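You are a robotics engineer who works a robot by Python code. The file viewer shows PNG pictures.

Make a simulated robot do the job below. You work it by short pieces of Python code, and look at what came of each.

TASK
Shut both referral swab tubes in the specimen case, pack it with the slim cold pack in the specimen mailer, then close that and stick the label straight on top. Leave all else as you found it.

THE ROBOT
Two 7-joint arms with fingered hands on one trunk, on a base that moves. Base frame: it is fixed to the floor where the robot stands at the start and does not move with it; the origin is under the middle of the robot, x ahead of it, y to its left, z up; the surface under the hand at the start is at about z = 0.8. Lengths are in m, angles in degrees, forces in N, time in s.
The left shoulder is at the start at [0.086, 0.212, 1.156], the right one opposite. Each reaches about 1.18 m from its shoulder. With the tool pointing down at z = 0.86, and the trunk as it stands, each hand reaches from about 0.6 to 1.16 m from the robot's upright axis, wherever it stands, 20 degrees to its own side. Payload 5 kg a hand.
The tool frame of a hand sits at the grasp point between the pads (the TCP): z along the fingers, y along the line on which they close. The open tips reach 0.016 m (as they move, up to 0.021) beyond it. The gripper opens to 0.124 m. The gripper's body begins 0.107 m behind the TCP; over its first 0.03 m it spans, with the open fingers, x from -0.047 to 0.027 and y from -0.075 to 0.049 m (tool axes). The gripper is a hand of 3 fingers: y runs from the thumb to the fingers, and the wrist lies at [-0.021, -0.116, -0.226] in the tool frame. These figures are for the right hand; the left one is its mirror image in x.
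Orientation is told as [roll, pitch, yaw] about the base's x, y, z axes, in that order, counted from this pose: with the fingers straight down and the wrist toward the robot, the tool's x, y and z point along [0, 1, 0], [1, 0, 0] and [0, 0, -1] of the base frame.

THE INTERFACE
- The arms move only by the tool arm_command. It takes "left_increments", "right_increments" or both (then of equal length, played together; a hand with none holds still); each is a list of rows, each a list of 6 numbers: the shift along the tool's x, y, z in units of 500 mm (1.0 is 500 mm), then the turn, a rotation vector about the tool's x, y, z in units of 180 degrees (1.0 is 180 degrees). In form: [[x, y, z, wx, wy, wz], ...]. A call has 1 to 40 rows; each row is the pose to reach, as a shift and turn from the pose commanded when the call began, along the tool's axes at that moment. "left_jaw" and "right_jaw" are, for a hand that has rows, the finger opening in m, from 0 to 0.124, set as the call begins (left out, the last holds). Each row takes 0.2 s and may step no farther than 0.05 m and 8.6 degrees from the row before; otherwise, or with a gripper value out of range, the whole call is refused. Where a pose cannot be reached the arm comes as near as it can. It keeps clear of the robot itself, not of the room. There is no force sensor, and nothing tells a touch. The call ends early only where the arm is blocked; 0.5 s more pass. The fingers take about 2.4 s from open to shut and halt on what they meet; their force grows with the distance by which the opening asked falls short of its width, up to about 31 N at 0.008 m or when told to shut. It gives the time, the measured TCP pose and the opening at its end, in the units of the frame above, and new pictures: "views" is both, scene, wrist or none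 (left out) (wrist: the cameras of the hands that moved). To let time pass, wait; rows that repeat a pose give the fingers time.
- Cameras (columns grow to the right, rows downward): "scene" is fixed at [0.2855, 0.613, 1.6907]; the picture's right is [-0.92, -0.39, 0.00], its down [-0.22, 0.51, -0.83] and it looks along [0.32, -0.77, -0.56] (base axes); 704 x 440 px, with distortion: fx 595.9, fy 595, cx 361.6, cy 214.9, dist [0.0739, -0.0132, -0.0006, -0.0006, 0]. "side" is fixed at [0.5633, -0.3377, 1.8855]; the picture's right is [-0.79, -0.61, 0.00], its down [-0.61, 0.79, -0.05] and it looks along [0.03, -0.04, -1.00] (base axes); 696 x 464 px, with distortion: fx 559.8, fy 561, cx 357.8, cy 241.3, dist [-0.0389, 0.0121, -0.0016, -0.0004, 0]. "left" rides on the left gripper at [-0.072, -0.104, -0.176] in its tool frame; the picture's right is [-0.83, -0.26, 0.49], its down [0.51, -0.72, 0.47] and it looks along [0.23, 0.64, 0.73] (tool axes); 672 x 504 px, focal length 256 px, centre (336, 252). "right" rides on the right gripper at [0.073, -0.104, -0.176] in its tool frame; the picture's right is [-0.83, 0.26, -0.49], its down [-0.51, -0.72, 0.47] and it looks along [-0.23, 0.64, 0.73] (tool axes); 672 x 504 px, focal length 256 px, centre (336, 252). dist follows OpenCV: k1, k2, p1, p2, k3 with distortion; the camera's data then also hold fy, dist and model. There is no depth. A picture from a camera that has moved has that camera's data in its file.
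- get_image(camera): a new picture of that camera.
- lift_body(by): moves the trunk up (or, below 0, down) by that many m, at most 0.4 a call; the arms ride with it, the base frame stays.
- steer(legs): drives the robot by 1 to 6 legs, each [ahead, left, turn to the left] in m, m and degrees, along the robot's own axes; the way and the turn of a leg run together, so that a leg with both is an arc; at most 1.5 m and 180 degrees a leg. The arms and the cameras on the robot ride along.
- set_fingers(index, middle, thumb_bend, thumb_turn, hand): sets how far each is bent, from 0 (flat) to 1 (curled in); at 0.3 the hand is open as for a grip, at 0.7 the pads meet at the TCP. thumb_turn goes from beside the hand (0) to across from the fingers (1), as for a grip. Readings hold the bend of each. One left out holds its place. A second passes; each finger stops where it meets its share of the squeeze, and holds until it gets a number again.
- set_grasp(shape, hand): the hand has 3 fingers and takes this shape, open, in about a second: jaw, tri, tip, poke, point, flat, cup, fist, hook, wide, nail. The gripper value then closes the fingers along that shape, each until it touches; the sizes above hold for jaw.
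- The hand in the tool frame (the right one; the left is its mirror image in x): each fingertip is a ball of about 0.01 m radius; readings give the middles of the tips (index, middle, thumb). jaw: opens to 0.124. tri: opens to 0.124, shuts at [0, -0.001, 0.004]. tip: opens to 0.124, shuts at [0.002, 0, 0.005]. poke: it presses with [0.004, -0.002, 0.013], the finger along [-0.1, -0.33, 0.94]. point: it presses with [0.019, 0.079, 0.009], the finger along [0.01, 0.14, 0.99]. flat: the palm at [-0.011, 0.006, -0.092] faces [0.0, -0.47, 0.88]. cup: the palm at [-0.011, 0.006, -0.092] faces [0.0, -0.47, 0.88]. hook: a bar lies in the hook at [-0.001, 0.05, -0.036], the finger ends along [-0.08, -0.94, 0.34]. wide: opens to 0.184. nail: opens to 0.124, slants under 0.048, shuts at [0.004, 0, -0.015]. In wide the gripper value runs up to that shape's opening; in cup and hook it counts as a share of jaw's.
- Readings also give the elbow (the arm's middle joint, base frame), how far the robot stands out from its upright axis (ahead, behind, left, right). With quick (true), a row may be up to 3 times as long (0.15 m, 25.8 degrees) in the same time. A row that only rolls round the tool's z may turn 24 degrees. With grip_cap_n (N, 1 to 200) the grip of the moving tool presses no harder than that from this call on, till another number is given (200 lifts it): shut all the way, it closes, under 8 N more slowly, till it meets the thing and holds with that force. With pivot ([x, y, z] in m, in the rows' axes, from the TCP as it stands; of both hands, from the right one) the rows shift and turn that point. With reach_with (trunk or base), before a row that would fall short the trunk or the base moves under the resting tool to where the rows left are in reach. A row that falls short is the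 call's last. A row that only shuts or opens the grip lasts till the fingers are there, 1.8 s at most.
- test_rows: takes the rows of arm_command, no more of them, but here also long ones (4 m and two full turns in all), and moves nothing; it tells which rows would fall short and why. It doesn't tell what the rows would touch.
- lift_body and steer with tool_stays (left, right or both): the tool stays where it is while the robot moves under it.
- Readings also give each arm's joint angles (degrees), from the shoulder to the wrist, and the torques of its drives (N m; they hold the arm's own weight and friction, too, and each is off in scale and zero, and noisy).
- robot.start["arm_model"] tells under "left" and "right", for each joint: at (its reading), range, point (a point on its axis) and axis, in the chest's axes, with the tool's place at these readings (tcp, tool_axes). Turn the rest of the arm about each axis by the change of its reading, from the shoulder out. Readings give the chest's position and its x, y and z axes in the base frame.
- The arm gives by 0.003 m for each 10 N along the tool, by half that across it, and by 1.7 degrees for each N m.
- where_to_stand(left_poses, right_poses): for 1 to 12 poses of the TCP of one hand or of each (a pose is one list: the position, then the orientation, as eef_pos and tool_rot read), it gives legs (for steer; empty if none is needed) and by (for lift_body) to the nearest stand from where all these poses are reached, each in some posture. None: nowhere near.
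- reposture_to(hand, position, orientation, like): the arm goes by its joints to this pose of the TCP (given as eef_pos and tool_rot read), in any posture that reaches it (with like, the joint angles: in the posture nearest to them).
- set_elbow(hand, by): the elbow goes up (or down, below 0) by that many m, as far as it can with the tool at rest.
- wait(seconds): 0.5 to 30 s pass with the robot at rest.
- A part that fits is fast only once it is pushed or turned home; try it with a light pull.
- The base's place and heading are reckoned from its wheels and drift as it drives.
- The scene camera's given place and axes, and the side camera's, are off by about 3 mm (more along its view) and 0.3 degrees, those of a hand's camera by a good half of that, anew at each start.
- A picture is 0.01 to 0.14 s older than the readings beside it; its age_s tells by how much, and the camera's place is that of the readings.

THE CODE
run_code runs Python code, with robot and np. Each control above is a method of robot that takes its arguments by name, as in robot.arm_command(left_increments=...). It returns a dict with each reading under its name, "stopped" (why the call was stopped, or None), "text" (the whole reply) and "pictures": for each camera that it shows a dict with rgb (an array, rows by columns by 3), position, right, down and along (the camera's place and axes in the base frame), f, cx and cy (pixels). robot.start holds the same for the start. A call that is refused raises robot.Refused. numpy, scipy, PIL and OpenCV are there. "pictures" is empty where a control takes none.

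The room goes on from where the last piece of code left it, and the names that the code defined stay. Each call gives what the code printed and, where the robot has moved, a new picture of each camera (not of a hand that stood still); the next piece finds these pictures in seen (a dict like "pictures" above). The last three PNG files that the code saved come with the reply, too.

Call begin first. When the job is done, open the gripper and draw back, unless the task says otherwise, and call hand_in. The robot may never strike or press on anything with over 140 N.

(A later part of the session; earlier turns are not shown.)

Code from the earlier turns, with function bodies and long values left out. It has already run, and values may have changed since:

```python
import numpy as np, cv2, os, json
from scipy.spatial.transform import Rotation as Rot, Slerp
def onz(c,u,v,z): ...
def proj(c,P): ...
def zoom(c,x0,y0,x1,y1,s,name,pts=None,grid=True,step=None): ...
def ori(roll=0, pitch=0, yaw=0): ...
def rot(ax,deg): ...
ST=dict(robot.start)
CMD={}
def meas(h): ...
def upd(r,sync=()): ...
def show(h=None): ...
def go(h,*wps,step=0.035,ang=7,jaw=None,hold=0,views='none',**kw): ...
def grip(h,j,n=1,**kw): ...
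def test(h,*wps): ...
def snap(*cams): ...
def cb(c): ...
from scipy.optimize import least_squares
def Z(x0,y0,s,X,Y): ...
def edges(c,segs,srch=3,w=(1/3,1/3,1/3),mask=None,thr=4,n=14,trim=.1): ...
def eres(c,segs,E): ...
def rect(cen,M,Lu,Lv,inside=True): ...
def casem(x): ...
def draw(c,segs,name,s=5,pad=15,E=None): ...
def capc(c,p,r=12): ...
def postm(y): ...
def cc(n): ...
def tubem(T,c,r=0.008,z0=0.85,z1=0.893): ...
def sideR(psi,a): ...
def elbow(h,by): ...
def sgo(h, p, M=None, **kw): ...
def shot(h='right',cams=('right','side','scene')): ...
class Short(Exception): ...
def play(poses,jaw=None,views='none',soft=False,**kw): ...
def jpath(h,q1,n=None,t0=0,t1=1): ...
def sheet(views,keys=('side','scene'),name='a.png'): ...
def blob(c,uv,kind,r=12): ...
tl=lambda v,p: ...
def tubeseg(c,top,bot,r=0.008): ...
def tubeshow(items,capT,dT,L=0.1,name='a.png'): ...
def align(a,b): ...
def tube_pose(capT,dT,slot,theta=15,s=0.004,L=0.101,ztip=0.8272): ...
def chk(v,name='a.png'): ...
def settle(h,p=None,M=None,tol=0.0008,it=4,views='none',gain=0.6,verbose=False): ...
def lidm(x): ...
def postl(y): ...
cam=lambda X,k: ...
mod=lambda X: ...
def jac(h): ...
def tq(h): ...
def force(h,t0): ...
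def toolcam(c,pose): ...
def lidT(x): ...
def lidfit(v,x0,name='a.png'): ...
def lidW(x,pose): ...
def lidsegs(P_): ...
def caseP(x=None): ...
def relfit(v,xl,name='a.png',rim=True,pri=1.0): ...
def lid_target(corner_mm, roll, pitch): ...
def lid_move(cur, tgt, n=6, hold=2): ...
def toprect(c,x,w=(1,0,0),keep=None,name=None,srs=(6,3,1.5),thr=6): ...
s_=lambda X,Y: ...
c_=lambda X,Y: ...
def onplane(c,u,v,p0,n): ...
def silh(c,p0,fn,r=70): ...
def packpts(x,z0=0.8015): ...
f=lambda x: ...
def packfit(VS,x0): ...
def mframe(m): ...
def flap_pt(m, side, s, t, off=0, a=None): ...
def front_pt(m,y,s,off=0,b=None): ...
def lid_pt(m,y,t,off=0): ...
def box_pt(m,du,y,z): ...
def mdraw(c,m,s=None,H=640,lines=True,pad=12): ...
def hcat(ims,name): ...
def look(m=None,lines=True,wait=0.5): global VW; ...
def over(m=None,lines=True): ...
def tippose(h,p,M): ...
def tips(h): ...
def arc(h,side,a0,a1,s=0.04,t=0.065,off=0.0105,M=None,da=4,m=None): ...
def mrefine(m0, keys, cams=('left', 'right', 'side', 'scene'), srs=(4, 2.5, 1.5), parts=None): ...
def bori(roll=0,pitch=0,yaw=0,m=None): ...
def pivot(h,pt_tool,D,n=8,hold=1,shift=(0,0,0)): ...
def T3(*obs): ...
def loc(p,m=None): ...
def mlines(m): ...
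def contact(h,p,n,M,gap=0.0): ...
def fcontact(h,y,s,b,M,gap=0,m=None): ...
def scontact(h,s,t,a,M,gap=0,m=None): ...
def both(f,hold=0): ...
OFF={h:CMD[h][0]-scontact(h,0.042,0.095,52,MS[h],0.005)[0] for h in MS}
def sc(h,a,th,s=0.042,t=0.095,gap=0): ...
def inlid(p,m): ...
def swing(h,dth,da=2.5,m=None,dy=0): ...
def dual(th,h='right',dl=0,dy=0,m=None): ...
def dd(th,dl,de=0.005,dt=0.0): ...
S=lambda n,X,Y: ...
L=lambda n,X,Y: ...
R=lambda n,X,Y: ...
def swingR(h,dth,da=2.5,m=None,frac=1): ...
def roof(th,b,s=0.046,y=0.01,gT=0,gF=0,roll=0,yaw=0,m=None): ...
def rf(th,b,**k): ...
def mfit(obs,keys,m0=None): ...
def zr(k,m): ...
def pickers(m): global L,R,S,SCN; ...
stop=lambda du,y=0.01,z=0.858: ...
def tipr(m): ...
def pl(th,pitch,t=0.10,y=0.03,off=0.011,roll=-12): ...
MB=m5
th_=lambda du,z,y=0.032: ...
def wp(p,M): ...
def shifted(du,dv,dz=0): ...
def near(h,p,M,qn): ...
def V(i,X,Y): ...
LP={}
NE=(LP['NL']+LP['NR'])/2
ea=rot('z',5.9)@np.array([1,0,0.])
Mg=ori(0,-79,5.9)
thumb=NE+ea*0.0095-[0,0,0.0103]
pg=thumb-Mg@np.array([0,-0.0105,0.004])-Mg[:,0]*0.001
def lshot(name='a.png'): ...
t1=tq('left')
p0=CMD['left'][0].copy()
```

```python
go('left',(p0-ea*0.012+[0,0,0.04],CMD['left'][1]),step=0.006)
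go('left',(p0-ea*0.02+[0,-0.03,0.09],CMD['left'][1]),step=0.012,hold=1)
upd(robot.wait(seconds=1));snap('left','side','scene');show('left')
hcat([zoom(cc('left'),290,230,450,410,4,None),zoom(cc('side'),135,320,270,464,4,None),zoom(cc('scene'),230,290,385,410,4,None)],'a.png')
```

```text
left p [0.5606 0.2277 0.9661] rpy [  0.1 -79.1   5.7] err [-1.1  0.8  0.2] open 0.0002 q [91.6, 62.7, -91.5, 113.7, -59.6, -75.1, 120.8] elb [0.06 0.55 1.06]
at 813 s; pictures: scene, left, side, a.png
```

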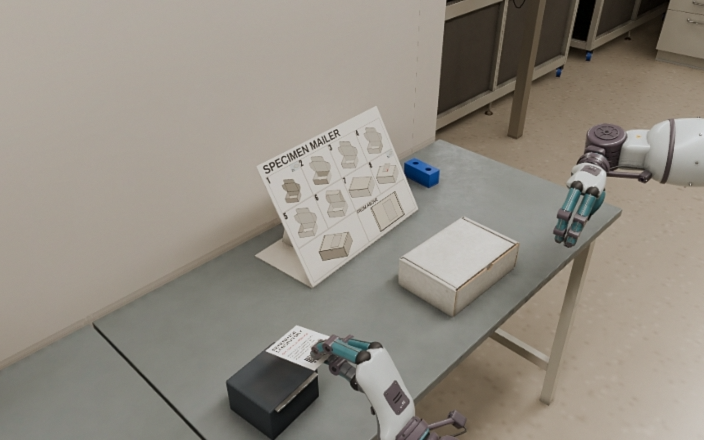

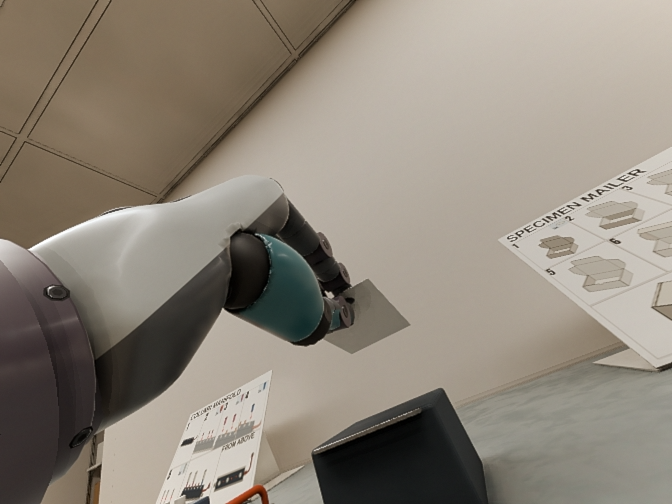

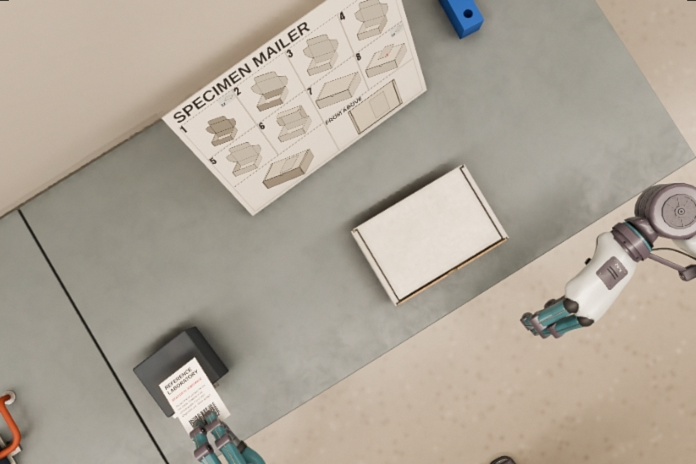

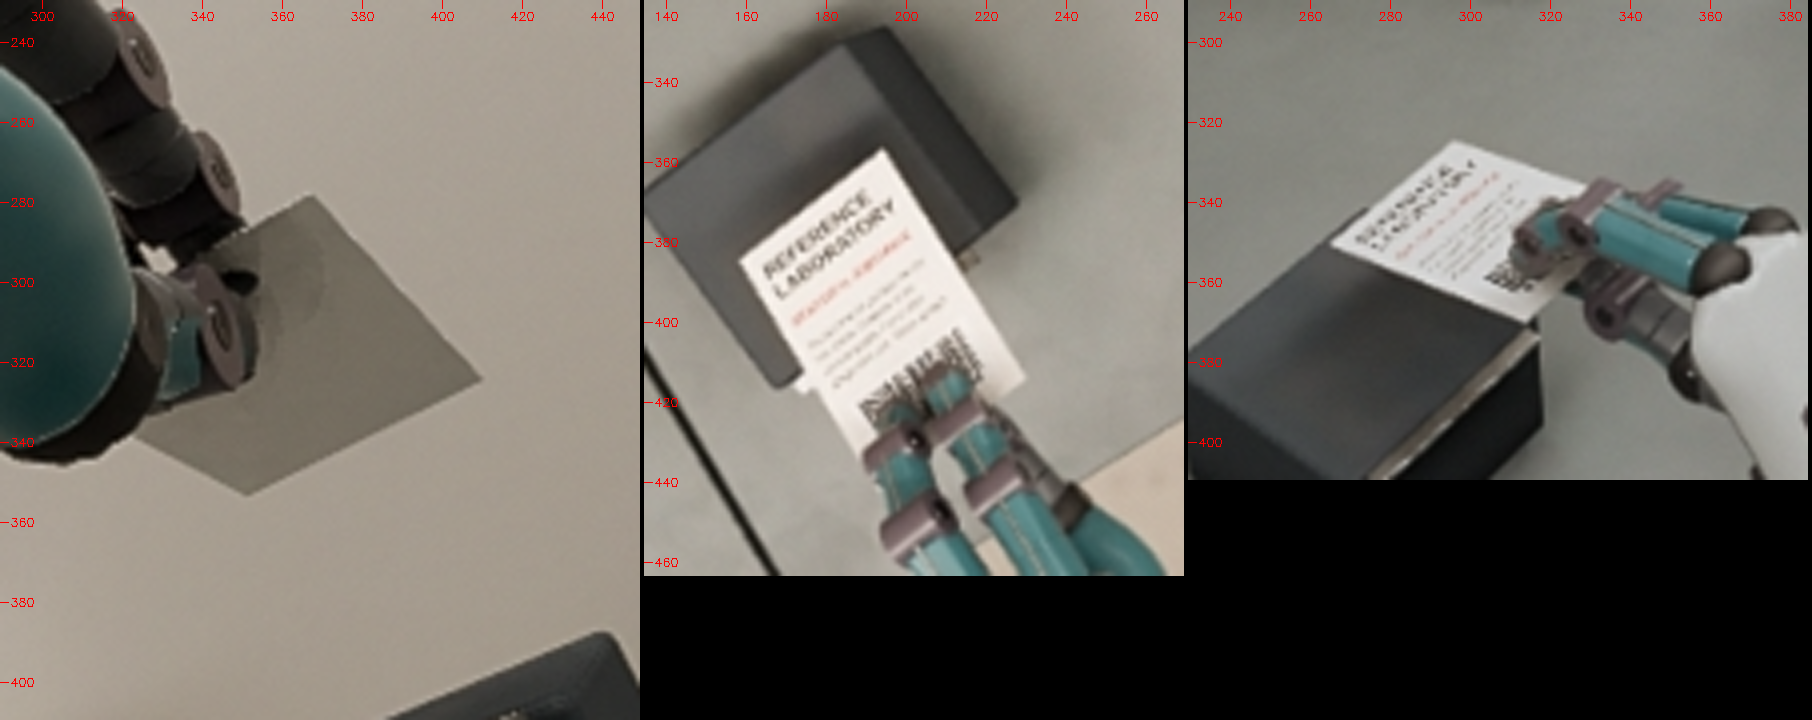

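```python
LL,LW=0.1152,0.0775
def lab(x):  # label corners in the left tool frame: NR,FR,FL,NL ; x: near-edge middle, rotvec(deg)
    Rm=Rot.from_rotvec(np.radians(x[3:6])).as_matrix()
    return np.array([[-LW/2,0,0],[-LW/2,0,LL],[LW/2,0,LL],[LW/2,0,0]])@Rm.T+x[:3]
def lined(c,a,b,uv):
    q=proj(c,np.array([a,b]));d=(q[1]-q[0])/np.linalg.norm(q[1]-q[0]);return d[0]*(uv[1]-q[0,1])-d[1]*(uv[0]-q[0,0])
def labfit(c,pose,pts,edges,x0=None):
    p,M=pose;mid=np.array([0.0,-0.001,0.0048])
    def f(x):
        C=lab(x)@M.T+p;r=[proj(c,C[i])[0]-uv for i,uv in pts]+[[lined(c,C[i],C[j],uv)] for i,j,uv in edges]
        n=Rot.from_rotvec(np.radians(x[3:6])).as_matrix()[:,1];r.append([(mid-x[:3])@n*1500]);return np.concatenate(r)
    s=least_squares(f,x0 if x0 is not None else [0,0,-0.008,0,0,0],x_scale=[.001]*3+[1]*3);print(s.x.round(4),s.fun.round(1));return s.x
z=lambda X,Y:np.array(Z(290,230,4,X,Y))
XL=labfit(cc('left'),meas('left'),[(0,z(313,194)),(1,z(484,380)),(2,z(247,497))],[(0,3,z(215,243)),(2,3,z(135,442))])
p,M=meas('left');C=lab(XL)@M.T+p;print(C)
cs=cc('side');print(proj(cs,C),[np.round(Z(135,320,4,X-644,Y),1) for X,Y in[(1027,379),(884,147),(738,259)]])
# box in the side camera
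pickers(MB) if False else None
zs=lambda X,Y:Z(341,151,3.5,X,Y)
BC=np.array([onz(cs,*zs(X,Y),0.877) for X,Y in[(35,281),(432,46),(587,302),(192,543)]]);print(BC,BC.mean(0),np.degrees(np.arctan2(-(BC[0]+BC[3]-BC[1]-BC[2])[0],(BC[0]+BC[3]-BC[1]-BC[2])[1])))
```

```text
[ 0.0009  0.     -0.0127  2.7902  0.2361  0.2292] [-0.2 -0.4  0.9 -0.2 -0.9 -0.   0.7  0.3 -0.3]
[[0.5522 0.1889 0.9683]
 [0.6635 0.2007 0.9411]
 [0.6554 0.2777 0.9415]
 [0.5441 0.2659 0.9687]]
[[235.7442 411.7355]
 [199.5221 354.5294]
 [163.2417 382.314 ]
 [198.2522 440.4283]] [array([230.2, 414.2]), array([194.5, 356.2]), array([158. , 384.2])]
[[ 0.7126 -0.128   0.877 ]
 [ 0.7088 -0.3685  0.877 ]
 [ 0.5535 -0.3665  0.877 ]
 [ 0.5551 -0.1265  0.877 ]] [ 0.6325 -0.2474  0.877 ] -0.6447668730201112
at 813 s; pictures: none, as the robot has not moved
```

```python
def labpose(far,yaw,tilt,roll=0):
    # far: middle of the far edge; label frame x=left, z=along, y=normal
    Ml=rot('z',yaw)@ori(0,-(90-tilt),0)@rot('z',roll)
    M=Ml@Rot.from_rotvec(np.radians(XL[3:6])).as_matrix().T
    return (np.array(far)-M@lab(XL)[1:3].mean(0),M)
BCn=np.array([0.6355,-0.2545,0.877]);BY=-0.9
far=BCn+rot('z',BY)@[LL/2+0.001,0,0]
w=[(np.array([0.56,0.05,0.985]),ori(0,-72,2)),labpose(far+[0,0,0.035],BY,27)]
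r=test('left',*w,labpose(far,BY,27))
if 'every row' in r['text']:
    go('left',*w,step=0.03,ang=4,hold=1)
upd(robot.set_grasp(shape='poke',hand='right'));print(ST['right_fingertips']);show('left');show('right')
Mp=ori(0,-15,82)
pp=far+[-0.01,-0.08,0.08]
r=test('right',(np.array([0.55,-0.38,1.02]),Mp),(pp,Mp))
if 'every row' in r['text']: go('right',(np.array([0.55,-0.38,1.02]),Mp),(pp,Mp),step=0.03,hold=1)
show('right');upd(robot.wait(seconds=0.8));snap('left','right','side','scene');VW={k:cc(k) for k in('left','right','side','scene')}
hcat([zoom(VW['side'],340,150,520,330,5,None),zoom(VW['scene'],385,170,560,330,5,None)],'a.png')
```

```text
every row is in reach
left fingertips at the last pose, as now bent (base frame): [[0.474, -0.465, 0.929], [0.483, -0.443, 0.929], [0.47, -0.454, 0.915]]
[[0.0042, 0.0027, 0.0036], [-0.0133, -0.0045, -0.0525], [0.0201, 0.0005, -0.0434]]
left p [ 0.6026 -0.2563  0.962 ] rpy [ -0.7 -65.8  -0.6] err [-0.4 -1.3  2.9] open 0.0002 q [95.9, 12.5, -88.8, 95.3, -38.0, -83.0, 93.9] elb [0.27 0.21 0.98]
right p [ 0.4255 -0.3169  0.9814] rpy [ -0.1 -40.1  99. ] err [-0.3 -0.9 -0.4] open 0.0 q [106.9, 63.2, -82.4, 88.7, -18.4, 73.4, 88.2] elb [ 0.07 -0.69  1.13]
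every row is in reach
right fingertips at the last pose, as now bent (base frame): [[0.516, -0.553, 0.953], [0.521, -0.58, 1.006], [0.497, -0.558, 0.997]]
right p [ 0.6837 -0.3341  0.9567] rpy [ -0.  -14.9  82.1] err [-0.4  1.4 -0.3] open 0.0 q [116.9, 35.3, -86.5, 44.2, -42.1, 76.5, 99.0] elb [ 0.24 -0.53  1.16]
at 822 s; pictures: scene, right, left, side, a.png
```

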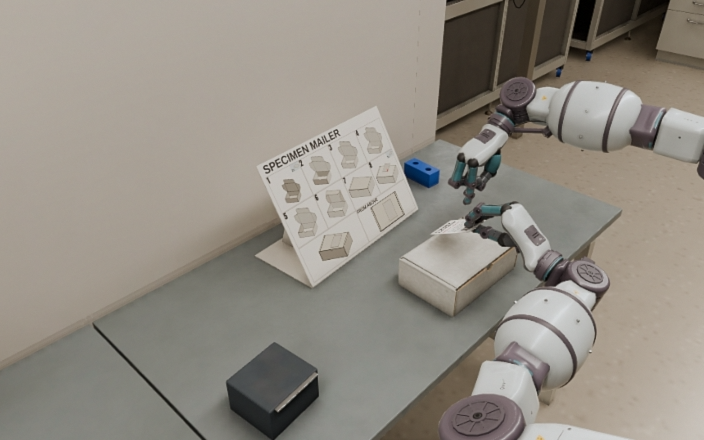

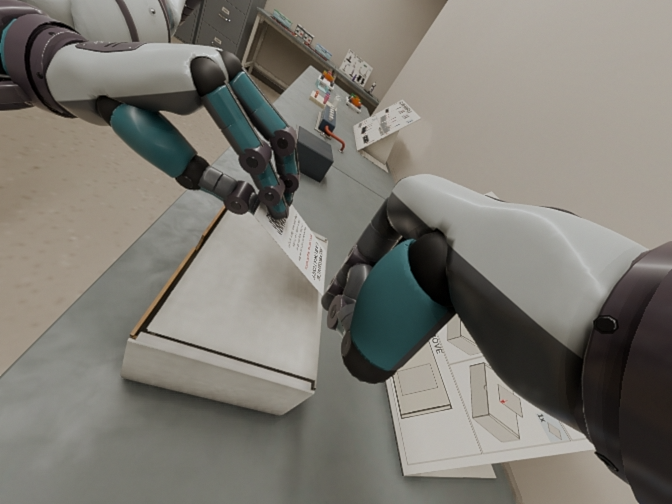

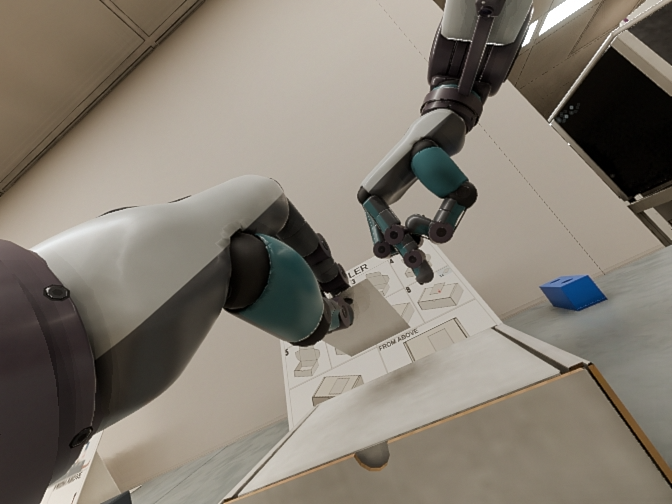

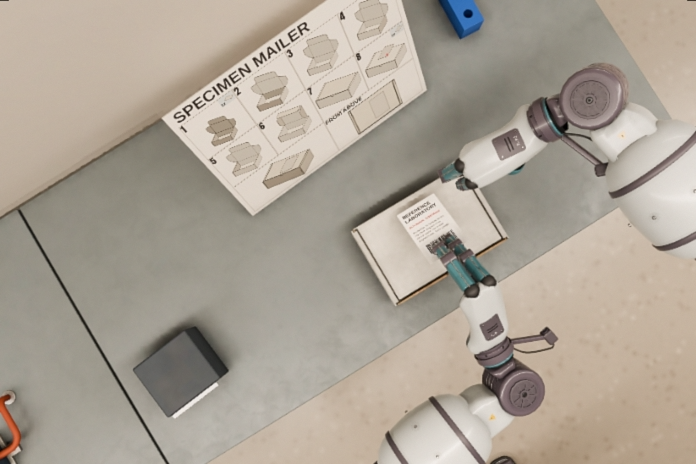

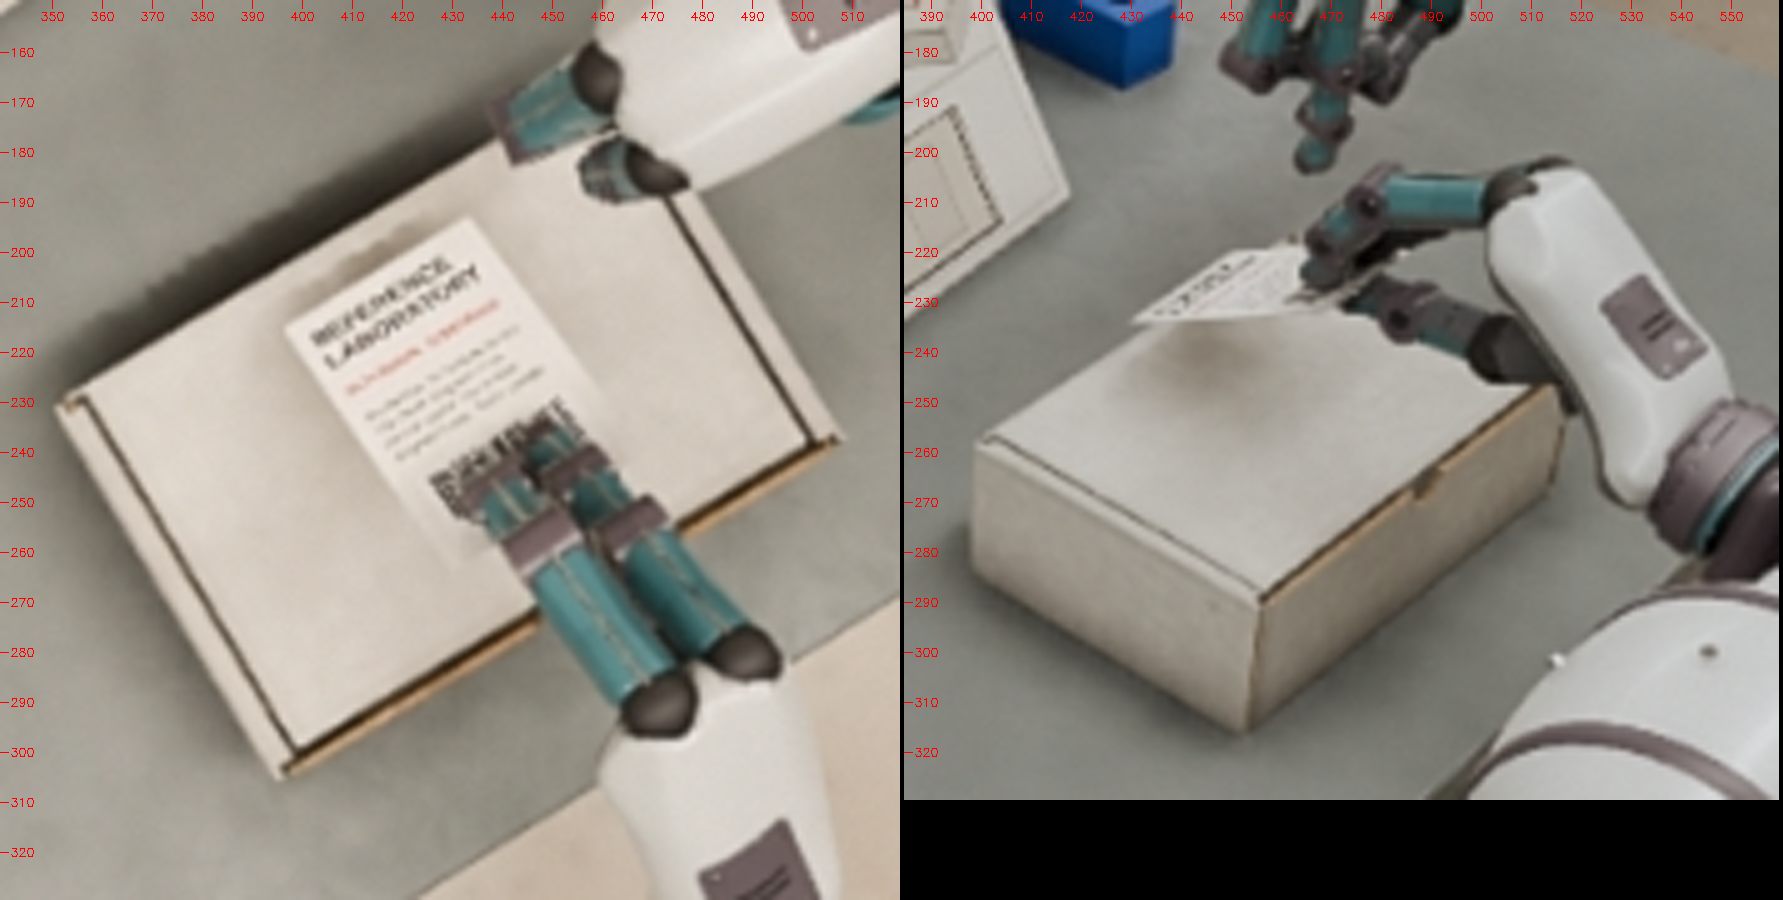

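```python
settle('left',*w[1]);upd(robot.wait(seconds=0.8));snap('left','right','side','scene');VW={k:cc(k) for k in('left','right','side','scene')};PL=meas('left')
C=lab(XL)@PL[1].T+PL[0]
hcat([zoom(VW['right'],110,185,345,425,4,None,pts=C),zoom(VW['side'],340,150,520,330,5,None,pts=C)],'a.png')
hcat([zoom(VW['left'],210,260,620,504,3.5,None,pts=C)],'b.png')
```

```text
at 826 s; pictures: scene, side, a.png, b.png
```

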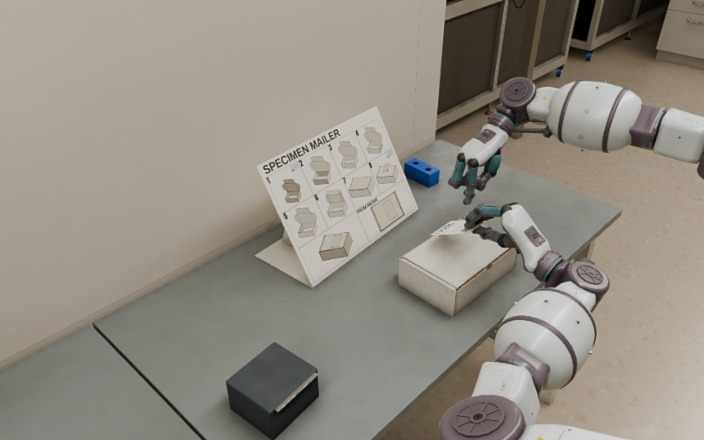

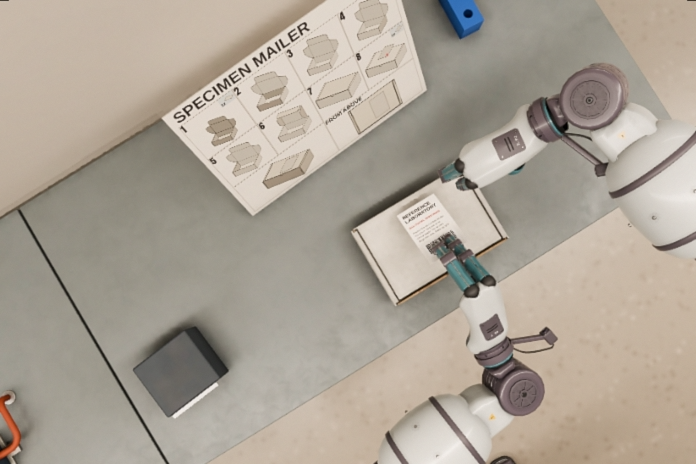

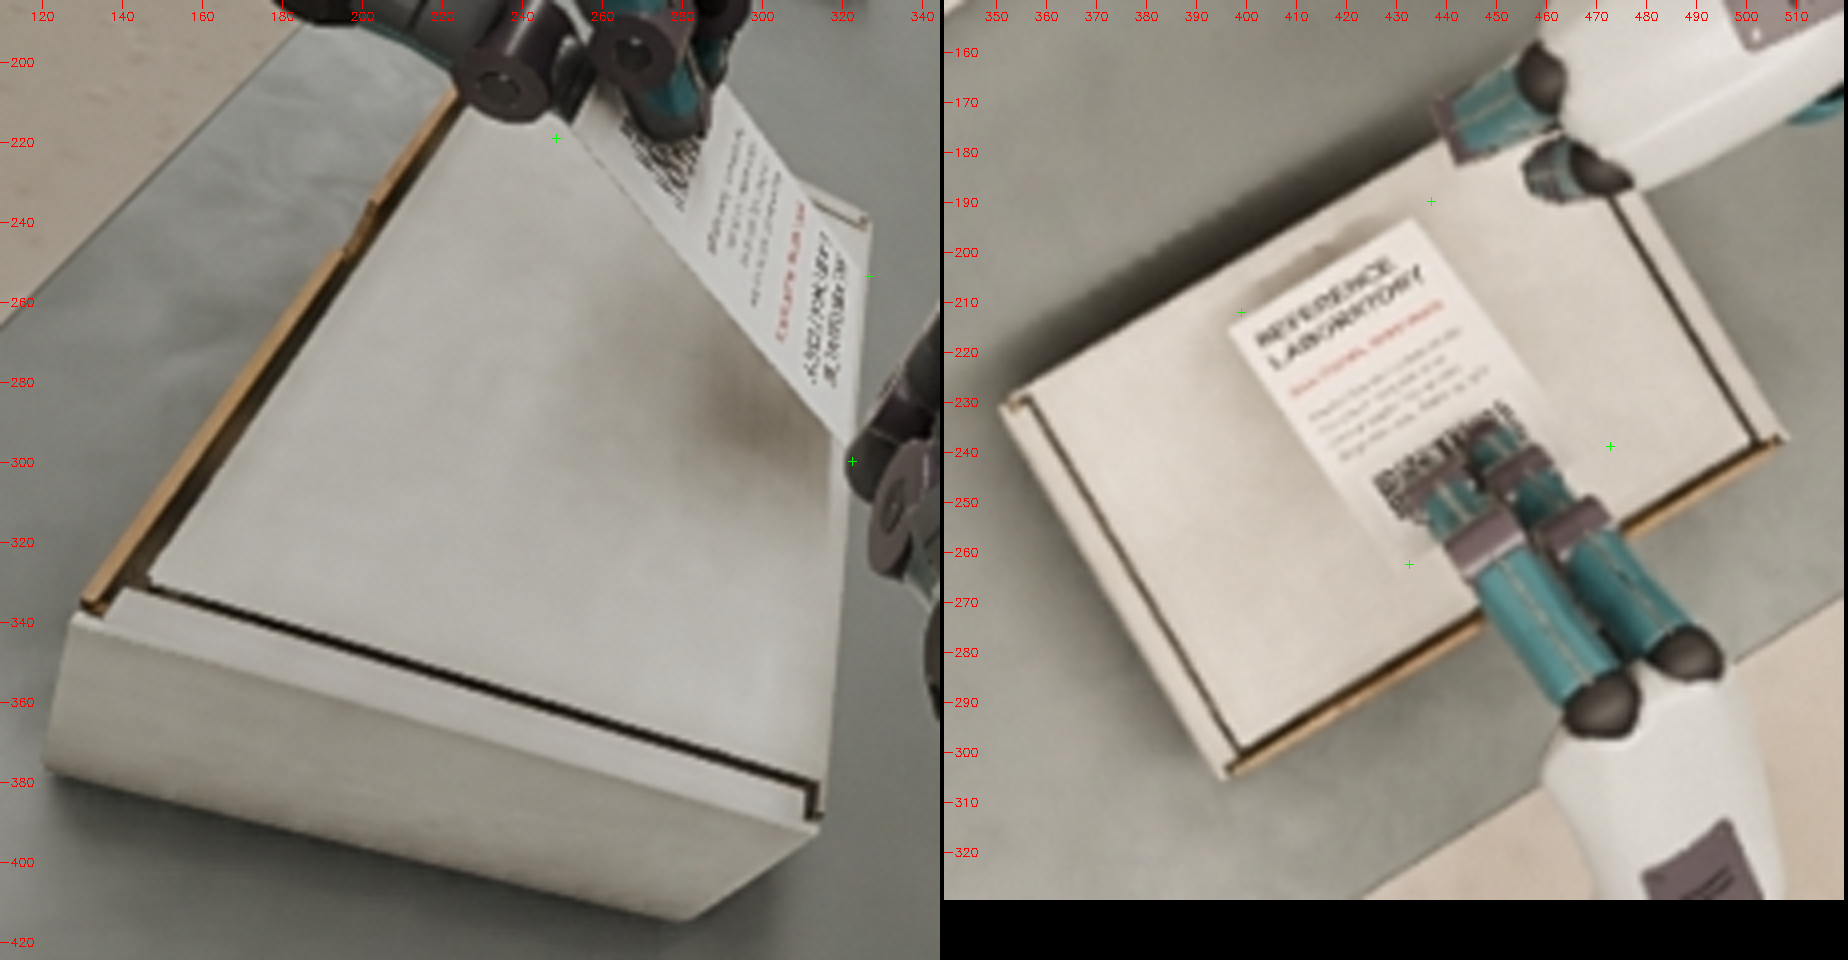

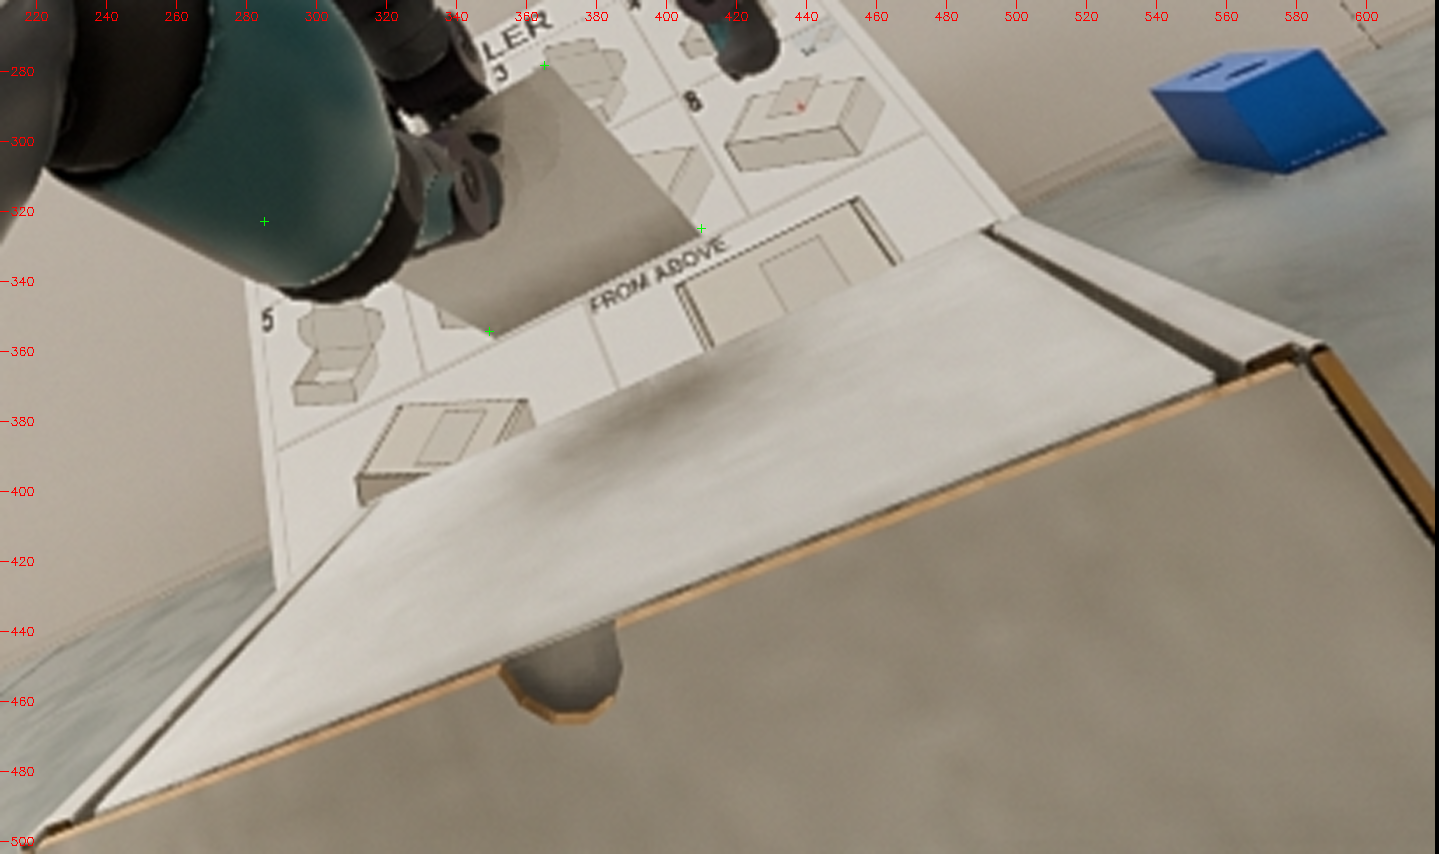

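```python
Rr=lambda X,Y:np.array(Z(110,185,4,X,Y));Ll=lambda X,Y:np.array(Z(210,260,3.5,X,Y));Ss=lambda X,Y:np.array(Z(340,150,5,X-944,Y))
def bx(x,sx,sy,z=None): return np.r_[x[:2],x[3] if z is None else z]+rot('z',x[2])@[sx*x[4],sy*x[5],0]
obs=[('right',-1,-1,None,Rr(72,617)),('right',1,-1,None,Rr(820,831)),('right',1,1,None,Rr(874,217)),('right',-1,-1,0.8015,Rr(44,765)),('right',1,-1,0.8015,Rr(686,921)),('left',-1,-1,None,Ll(1326,346)),('left',1,-1,None,Ll(1020,216)),('left',-1,1,None,Ll(22,846))]
s=least_squares(lambda x:np.concatenate([proj(VW[k],bx(x,a,b,z_))[0]-uv for k,a,b,z_,uv in obs]+[[(x[4]-0.0782)*1000,(x[5]-0.1203)*1000]]),[0.6355,-0.2545,-0.9,0.877,0.078,0.12],x_scale=[.001,.001,.3,.001,.001,.001]);XB=s.x;print(XB,s.fun.round(1))
XL=labfit(VW['left'],PL,[(0,Ll(547,64)),(1,Ll(703,236)),(2,Ll(497,339))],[(2,3,Ll(400,283))],XL)
C=lab(XL)@PL[1].T+PL[0];print(C,proj(VW['right'],C),Rr(846,449),Rr(868,265),Rr(570,125))
def rel(P,x): return (np.array(P)-np.r_[x[:2],x[3]])@rot('z',x[2])
print('hand frame',rel(C,XB))
XS=np.array([*BC.mean(0)[:2],-0.645,0.877]);zf=C[1:3,2].mean()
F2=np.array([onz(VW['side'],*Ss(1412,217),zf),onz(VW['side'],*Ss(1228,327),zf)]);print('side',rel(F2,XS))
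print('box again',rel([onz(VW['side'],*Ss(*a),0.877) for a in[(997,405),(1790,439),(1224,781)]],XS))
```

```text
[ 0.6328 -0.2547 -0.8895  0.8766  0.078   0.1182] [-0.7  2.1 -0.9  2.4 -0.8  2.  -1.8  3.2 -1.6  3.  -4.2  1.4 -3.2 -0.4 -1.1  1.4 -0.2 -2.1]
[ 0.0004  0.0006 -0.0118  4.2029  0.1877  0.3501] [ 0.2  0.1  1.3 -0.4 -0.9 -0.5  1.3 -0.5]
[[ 0.5907 -0.2929  0.9646]
 [ 0.6919 -0.2952  0.9096]
 [ 0.6937 -0.2177  0.9098]
 [ 0.5925 -0.2155  0.9648]] [[249.553  219.934 ]
 [321.0066 301.5333]
 [325.7431 254.9121]
 [271.21   180.5704]] [321.   296.75] [326.5  250.75] [252.   215.75]
hand frame [[-0.0415 -0.0389  0.088 ]
 [ 0.0597 -0.0396  0.0331]
 [ 0.0603  0.0379  0.0332]
 [-0.0409  0.0386  0.0882]]
side [[ 0.0593 -0.0383  0.0327]
 [ 0.0593  0.0374  0.0327]]
box again [[ 0.0796  0.1206  0.    ]
 [-0.0789 -0.1203  0.    ]
 [-0.079   0.1198  0.    ]]
at 826 s; pictures: none, as the robot has not moved
```

```python
go('left',(CMD['left'][0]-[0,0,0.028],CMD['left'][1]),step=0.005,hold=1)
ti=np.array(ST['right_fingertips'][0])
farE=C[1:3].mean(0);farE[2]=0.8795
eb=rot('z',XB[2])@np.array([1.,0,0]);tau=np.radians(28.5)
nl=eb*np.sin(tau)+np.array([0,0,np.cos(tau)]);al=-eb*np.cos(tau)+np.array([0,0,np.sin(tau)])
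poke=lambda d,g,y=0:(farE+al*d+nl*(0.0095+g)+[0,y,0]-Mp@ti,Mp)
go('right',(poke(0.012,0)[0]+[0,-0.02,0.045],Mp),step=0.02)
pw=poke(0.012,0)[0]+[0,0,0.014];sgo('right',pw,Mp,step=0.01);OFF['right']=CMD['right'][0]-pw
def lview():
    global VW
    upd(robot.wait(seconds=0.6));snap('left','right','side','scene');VW={k:cc(k) for k in('left','right','side','scene')};p,M=meas('left');C=lab(XL)@M.T+p
    hcat([zoom(VW['right'],200,150,380,350,4.5,None),zoom(VW['left'],290,250,470,400,5,None)],'a.png');hcat([zoom(VW['side'],340,150,520,330,4,None),zoom(VW['scene'],385,180,560,330,5,None)],'b.png');return C
C=lview();print(C,tips('right')[0],tips('left'))
```

```text
right at [ 0.6918 -0.2589  0.9128] off [ 0.1 -0.5  0.6] deg 0.14 elb [ 0.25 -0.5   1.14] q [113.8, 31.2, -86.5, 46.0, -43.4, 70.1, 100.6]
[[ 0.5905 -0.2939  0.9355]
 [ 0.6917 -0.2961  0.8805]
 [ 0.6935 -0.2186  0.8807]
 [ 0.5923 -0.2164  0.9357]] [ 0.687  -0.2568  0.9082] [[ 0.6084 -0.2639  0.9333]
 [ 0.6103 -0.2409  0.9348]
 [ 0.6006 -0.2552  0.9209]]
at 834 s; pictures: scene, right, left, side, a.png, b.png
```

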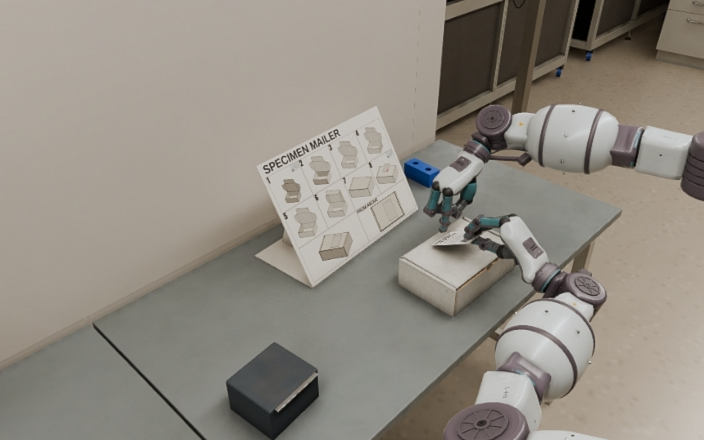

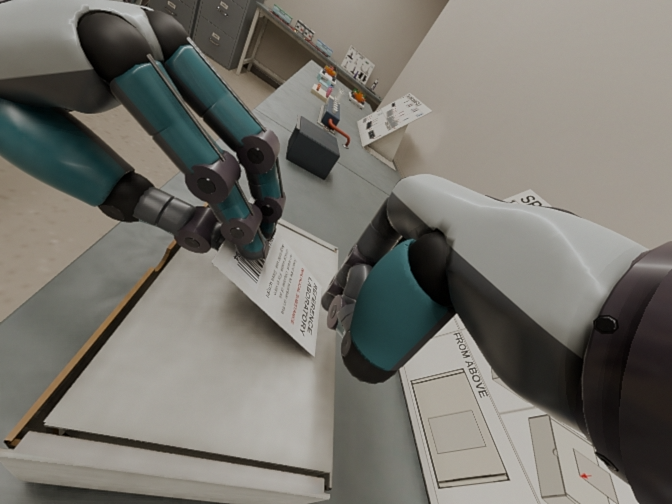

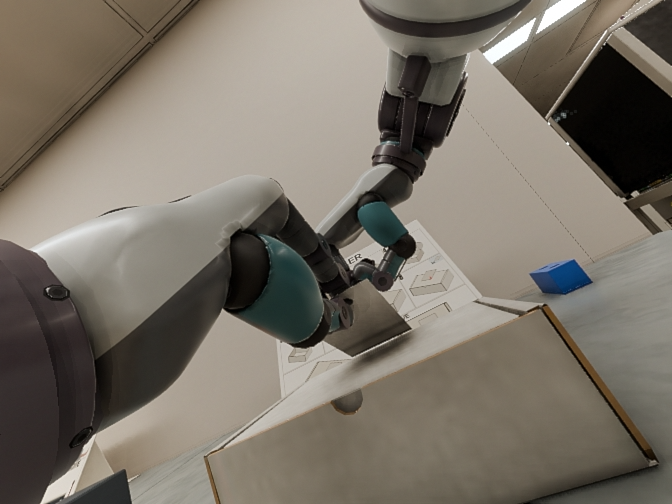

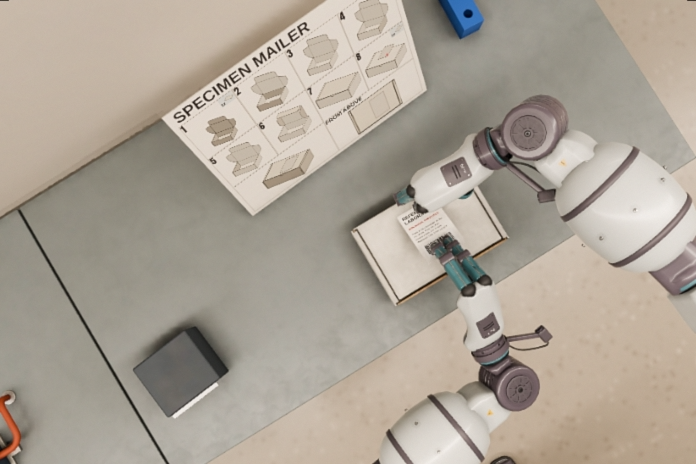

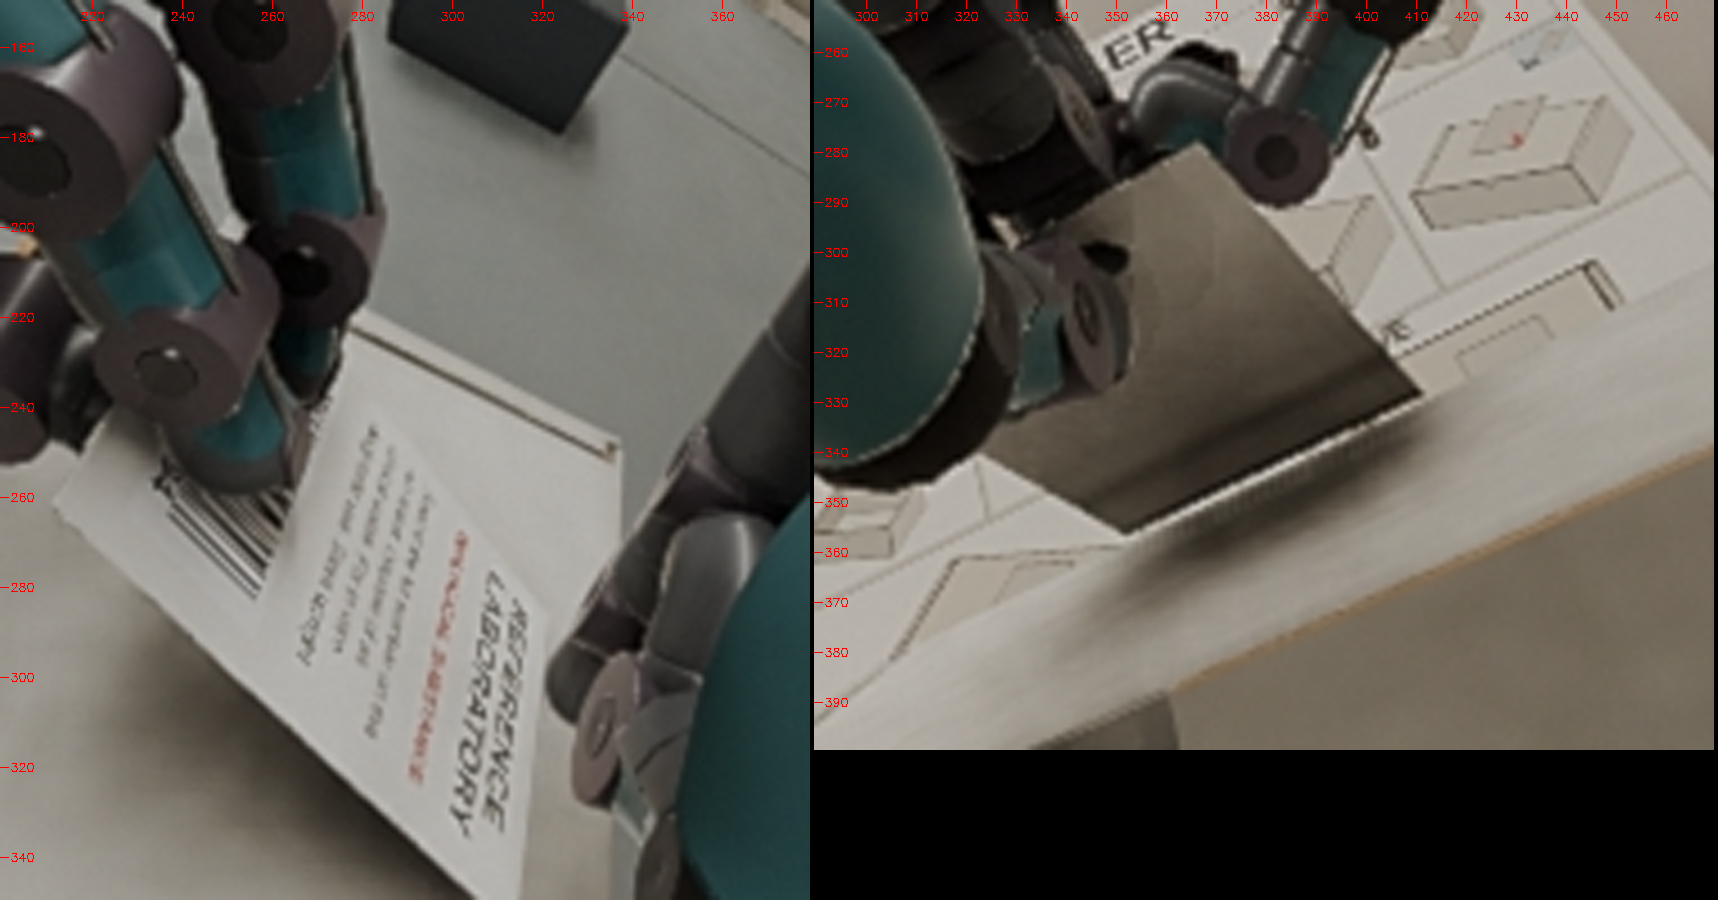

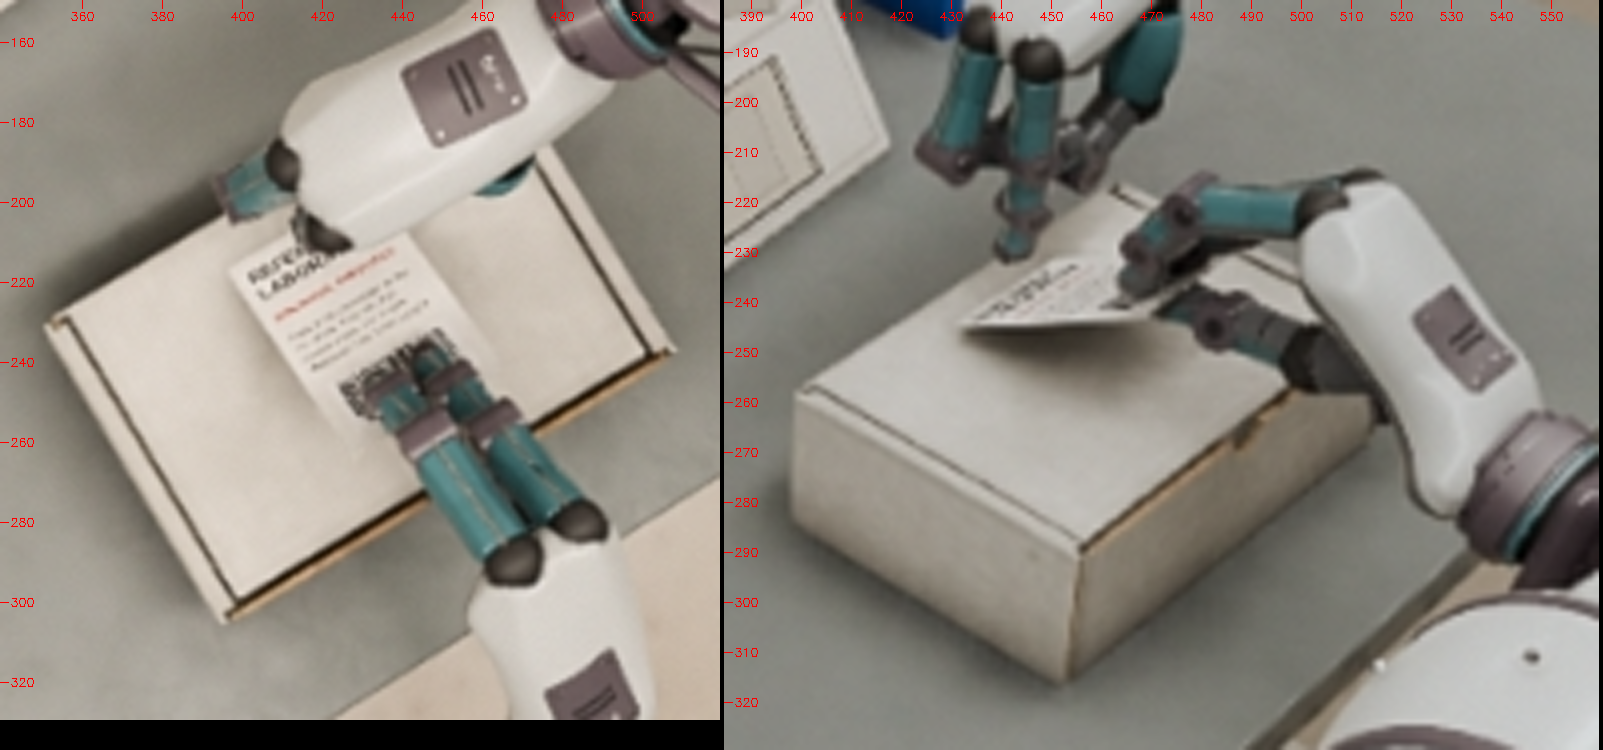

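```python
go('left',(CMD['left'][0]-[0,0,0.005]+eb*0.0005,CMD['left'][1]),step=0.002,hold=1)
farE=farE-eb*0.001;farE[2]=0.8785
p,_=poke(0.013,0.004);go('right',(p+OFF['right'],Mp),step=0.004,hold=1)
C=lview();print(C,tips('right')[0])
hcat([zoom(VW['right'],200,190,380,390,4.5,None),zoom(VW['left'],290,250,470,400,5,None)],'a.png')
```

```text
[[ 0.5905 -0.2953  0.9316]
 [ 0.6917 -0.2975  0.8766]
 [ 0.6935 -0.22    0.8768]
 [ 0.5923 -0.2178  0.9318]] [ 0.6855 -0.2581  0.8961]
at 837 s; pictures: scene, right, left, side, b.png, a.png
```

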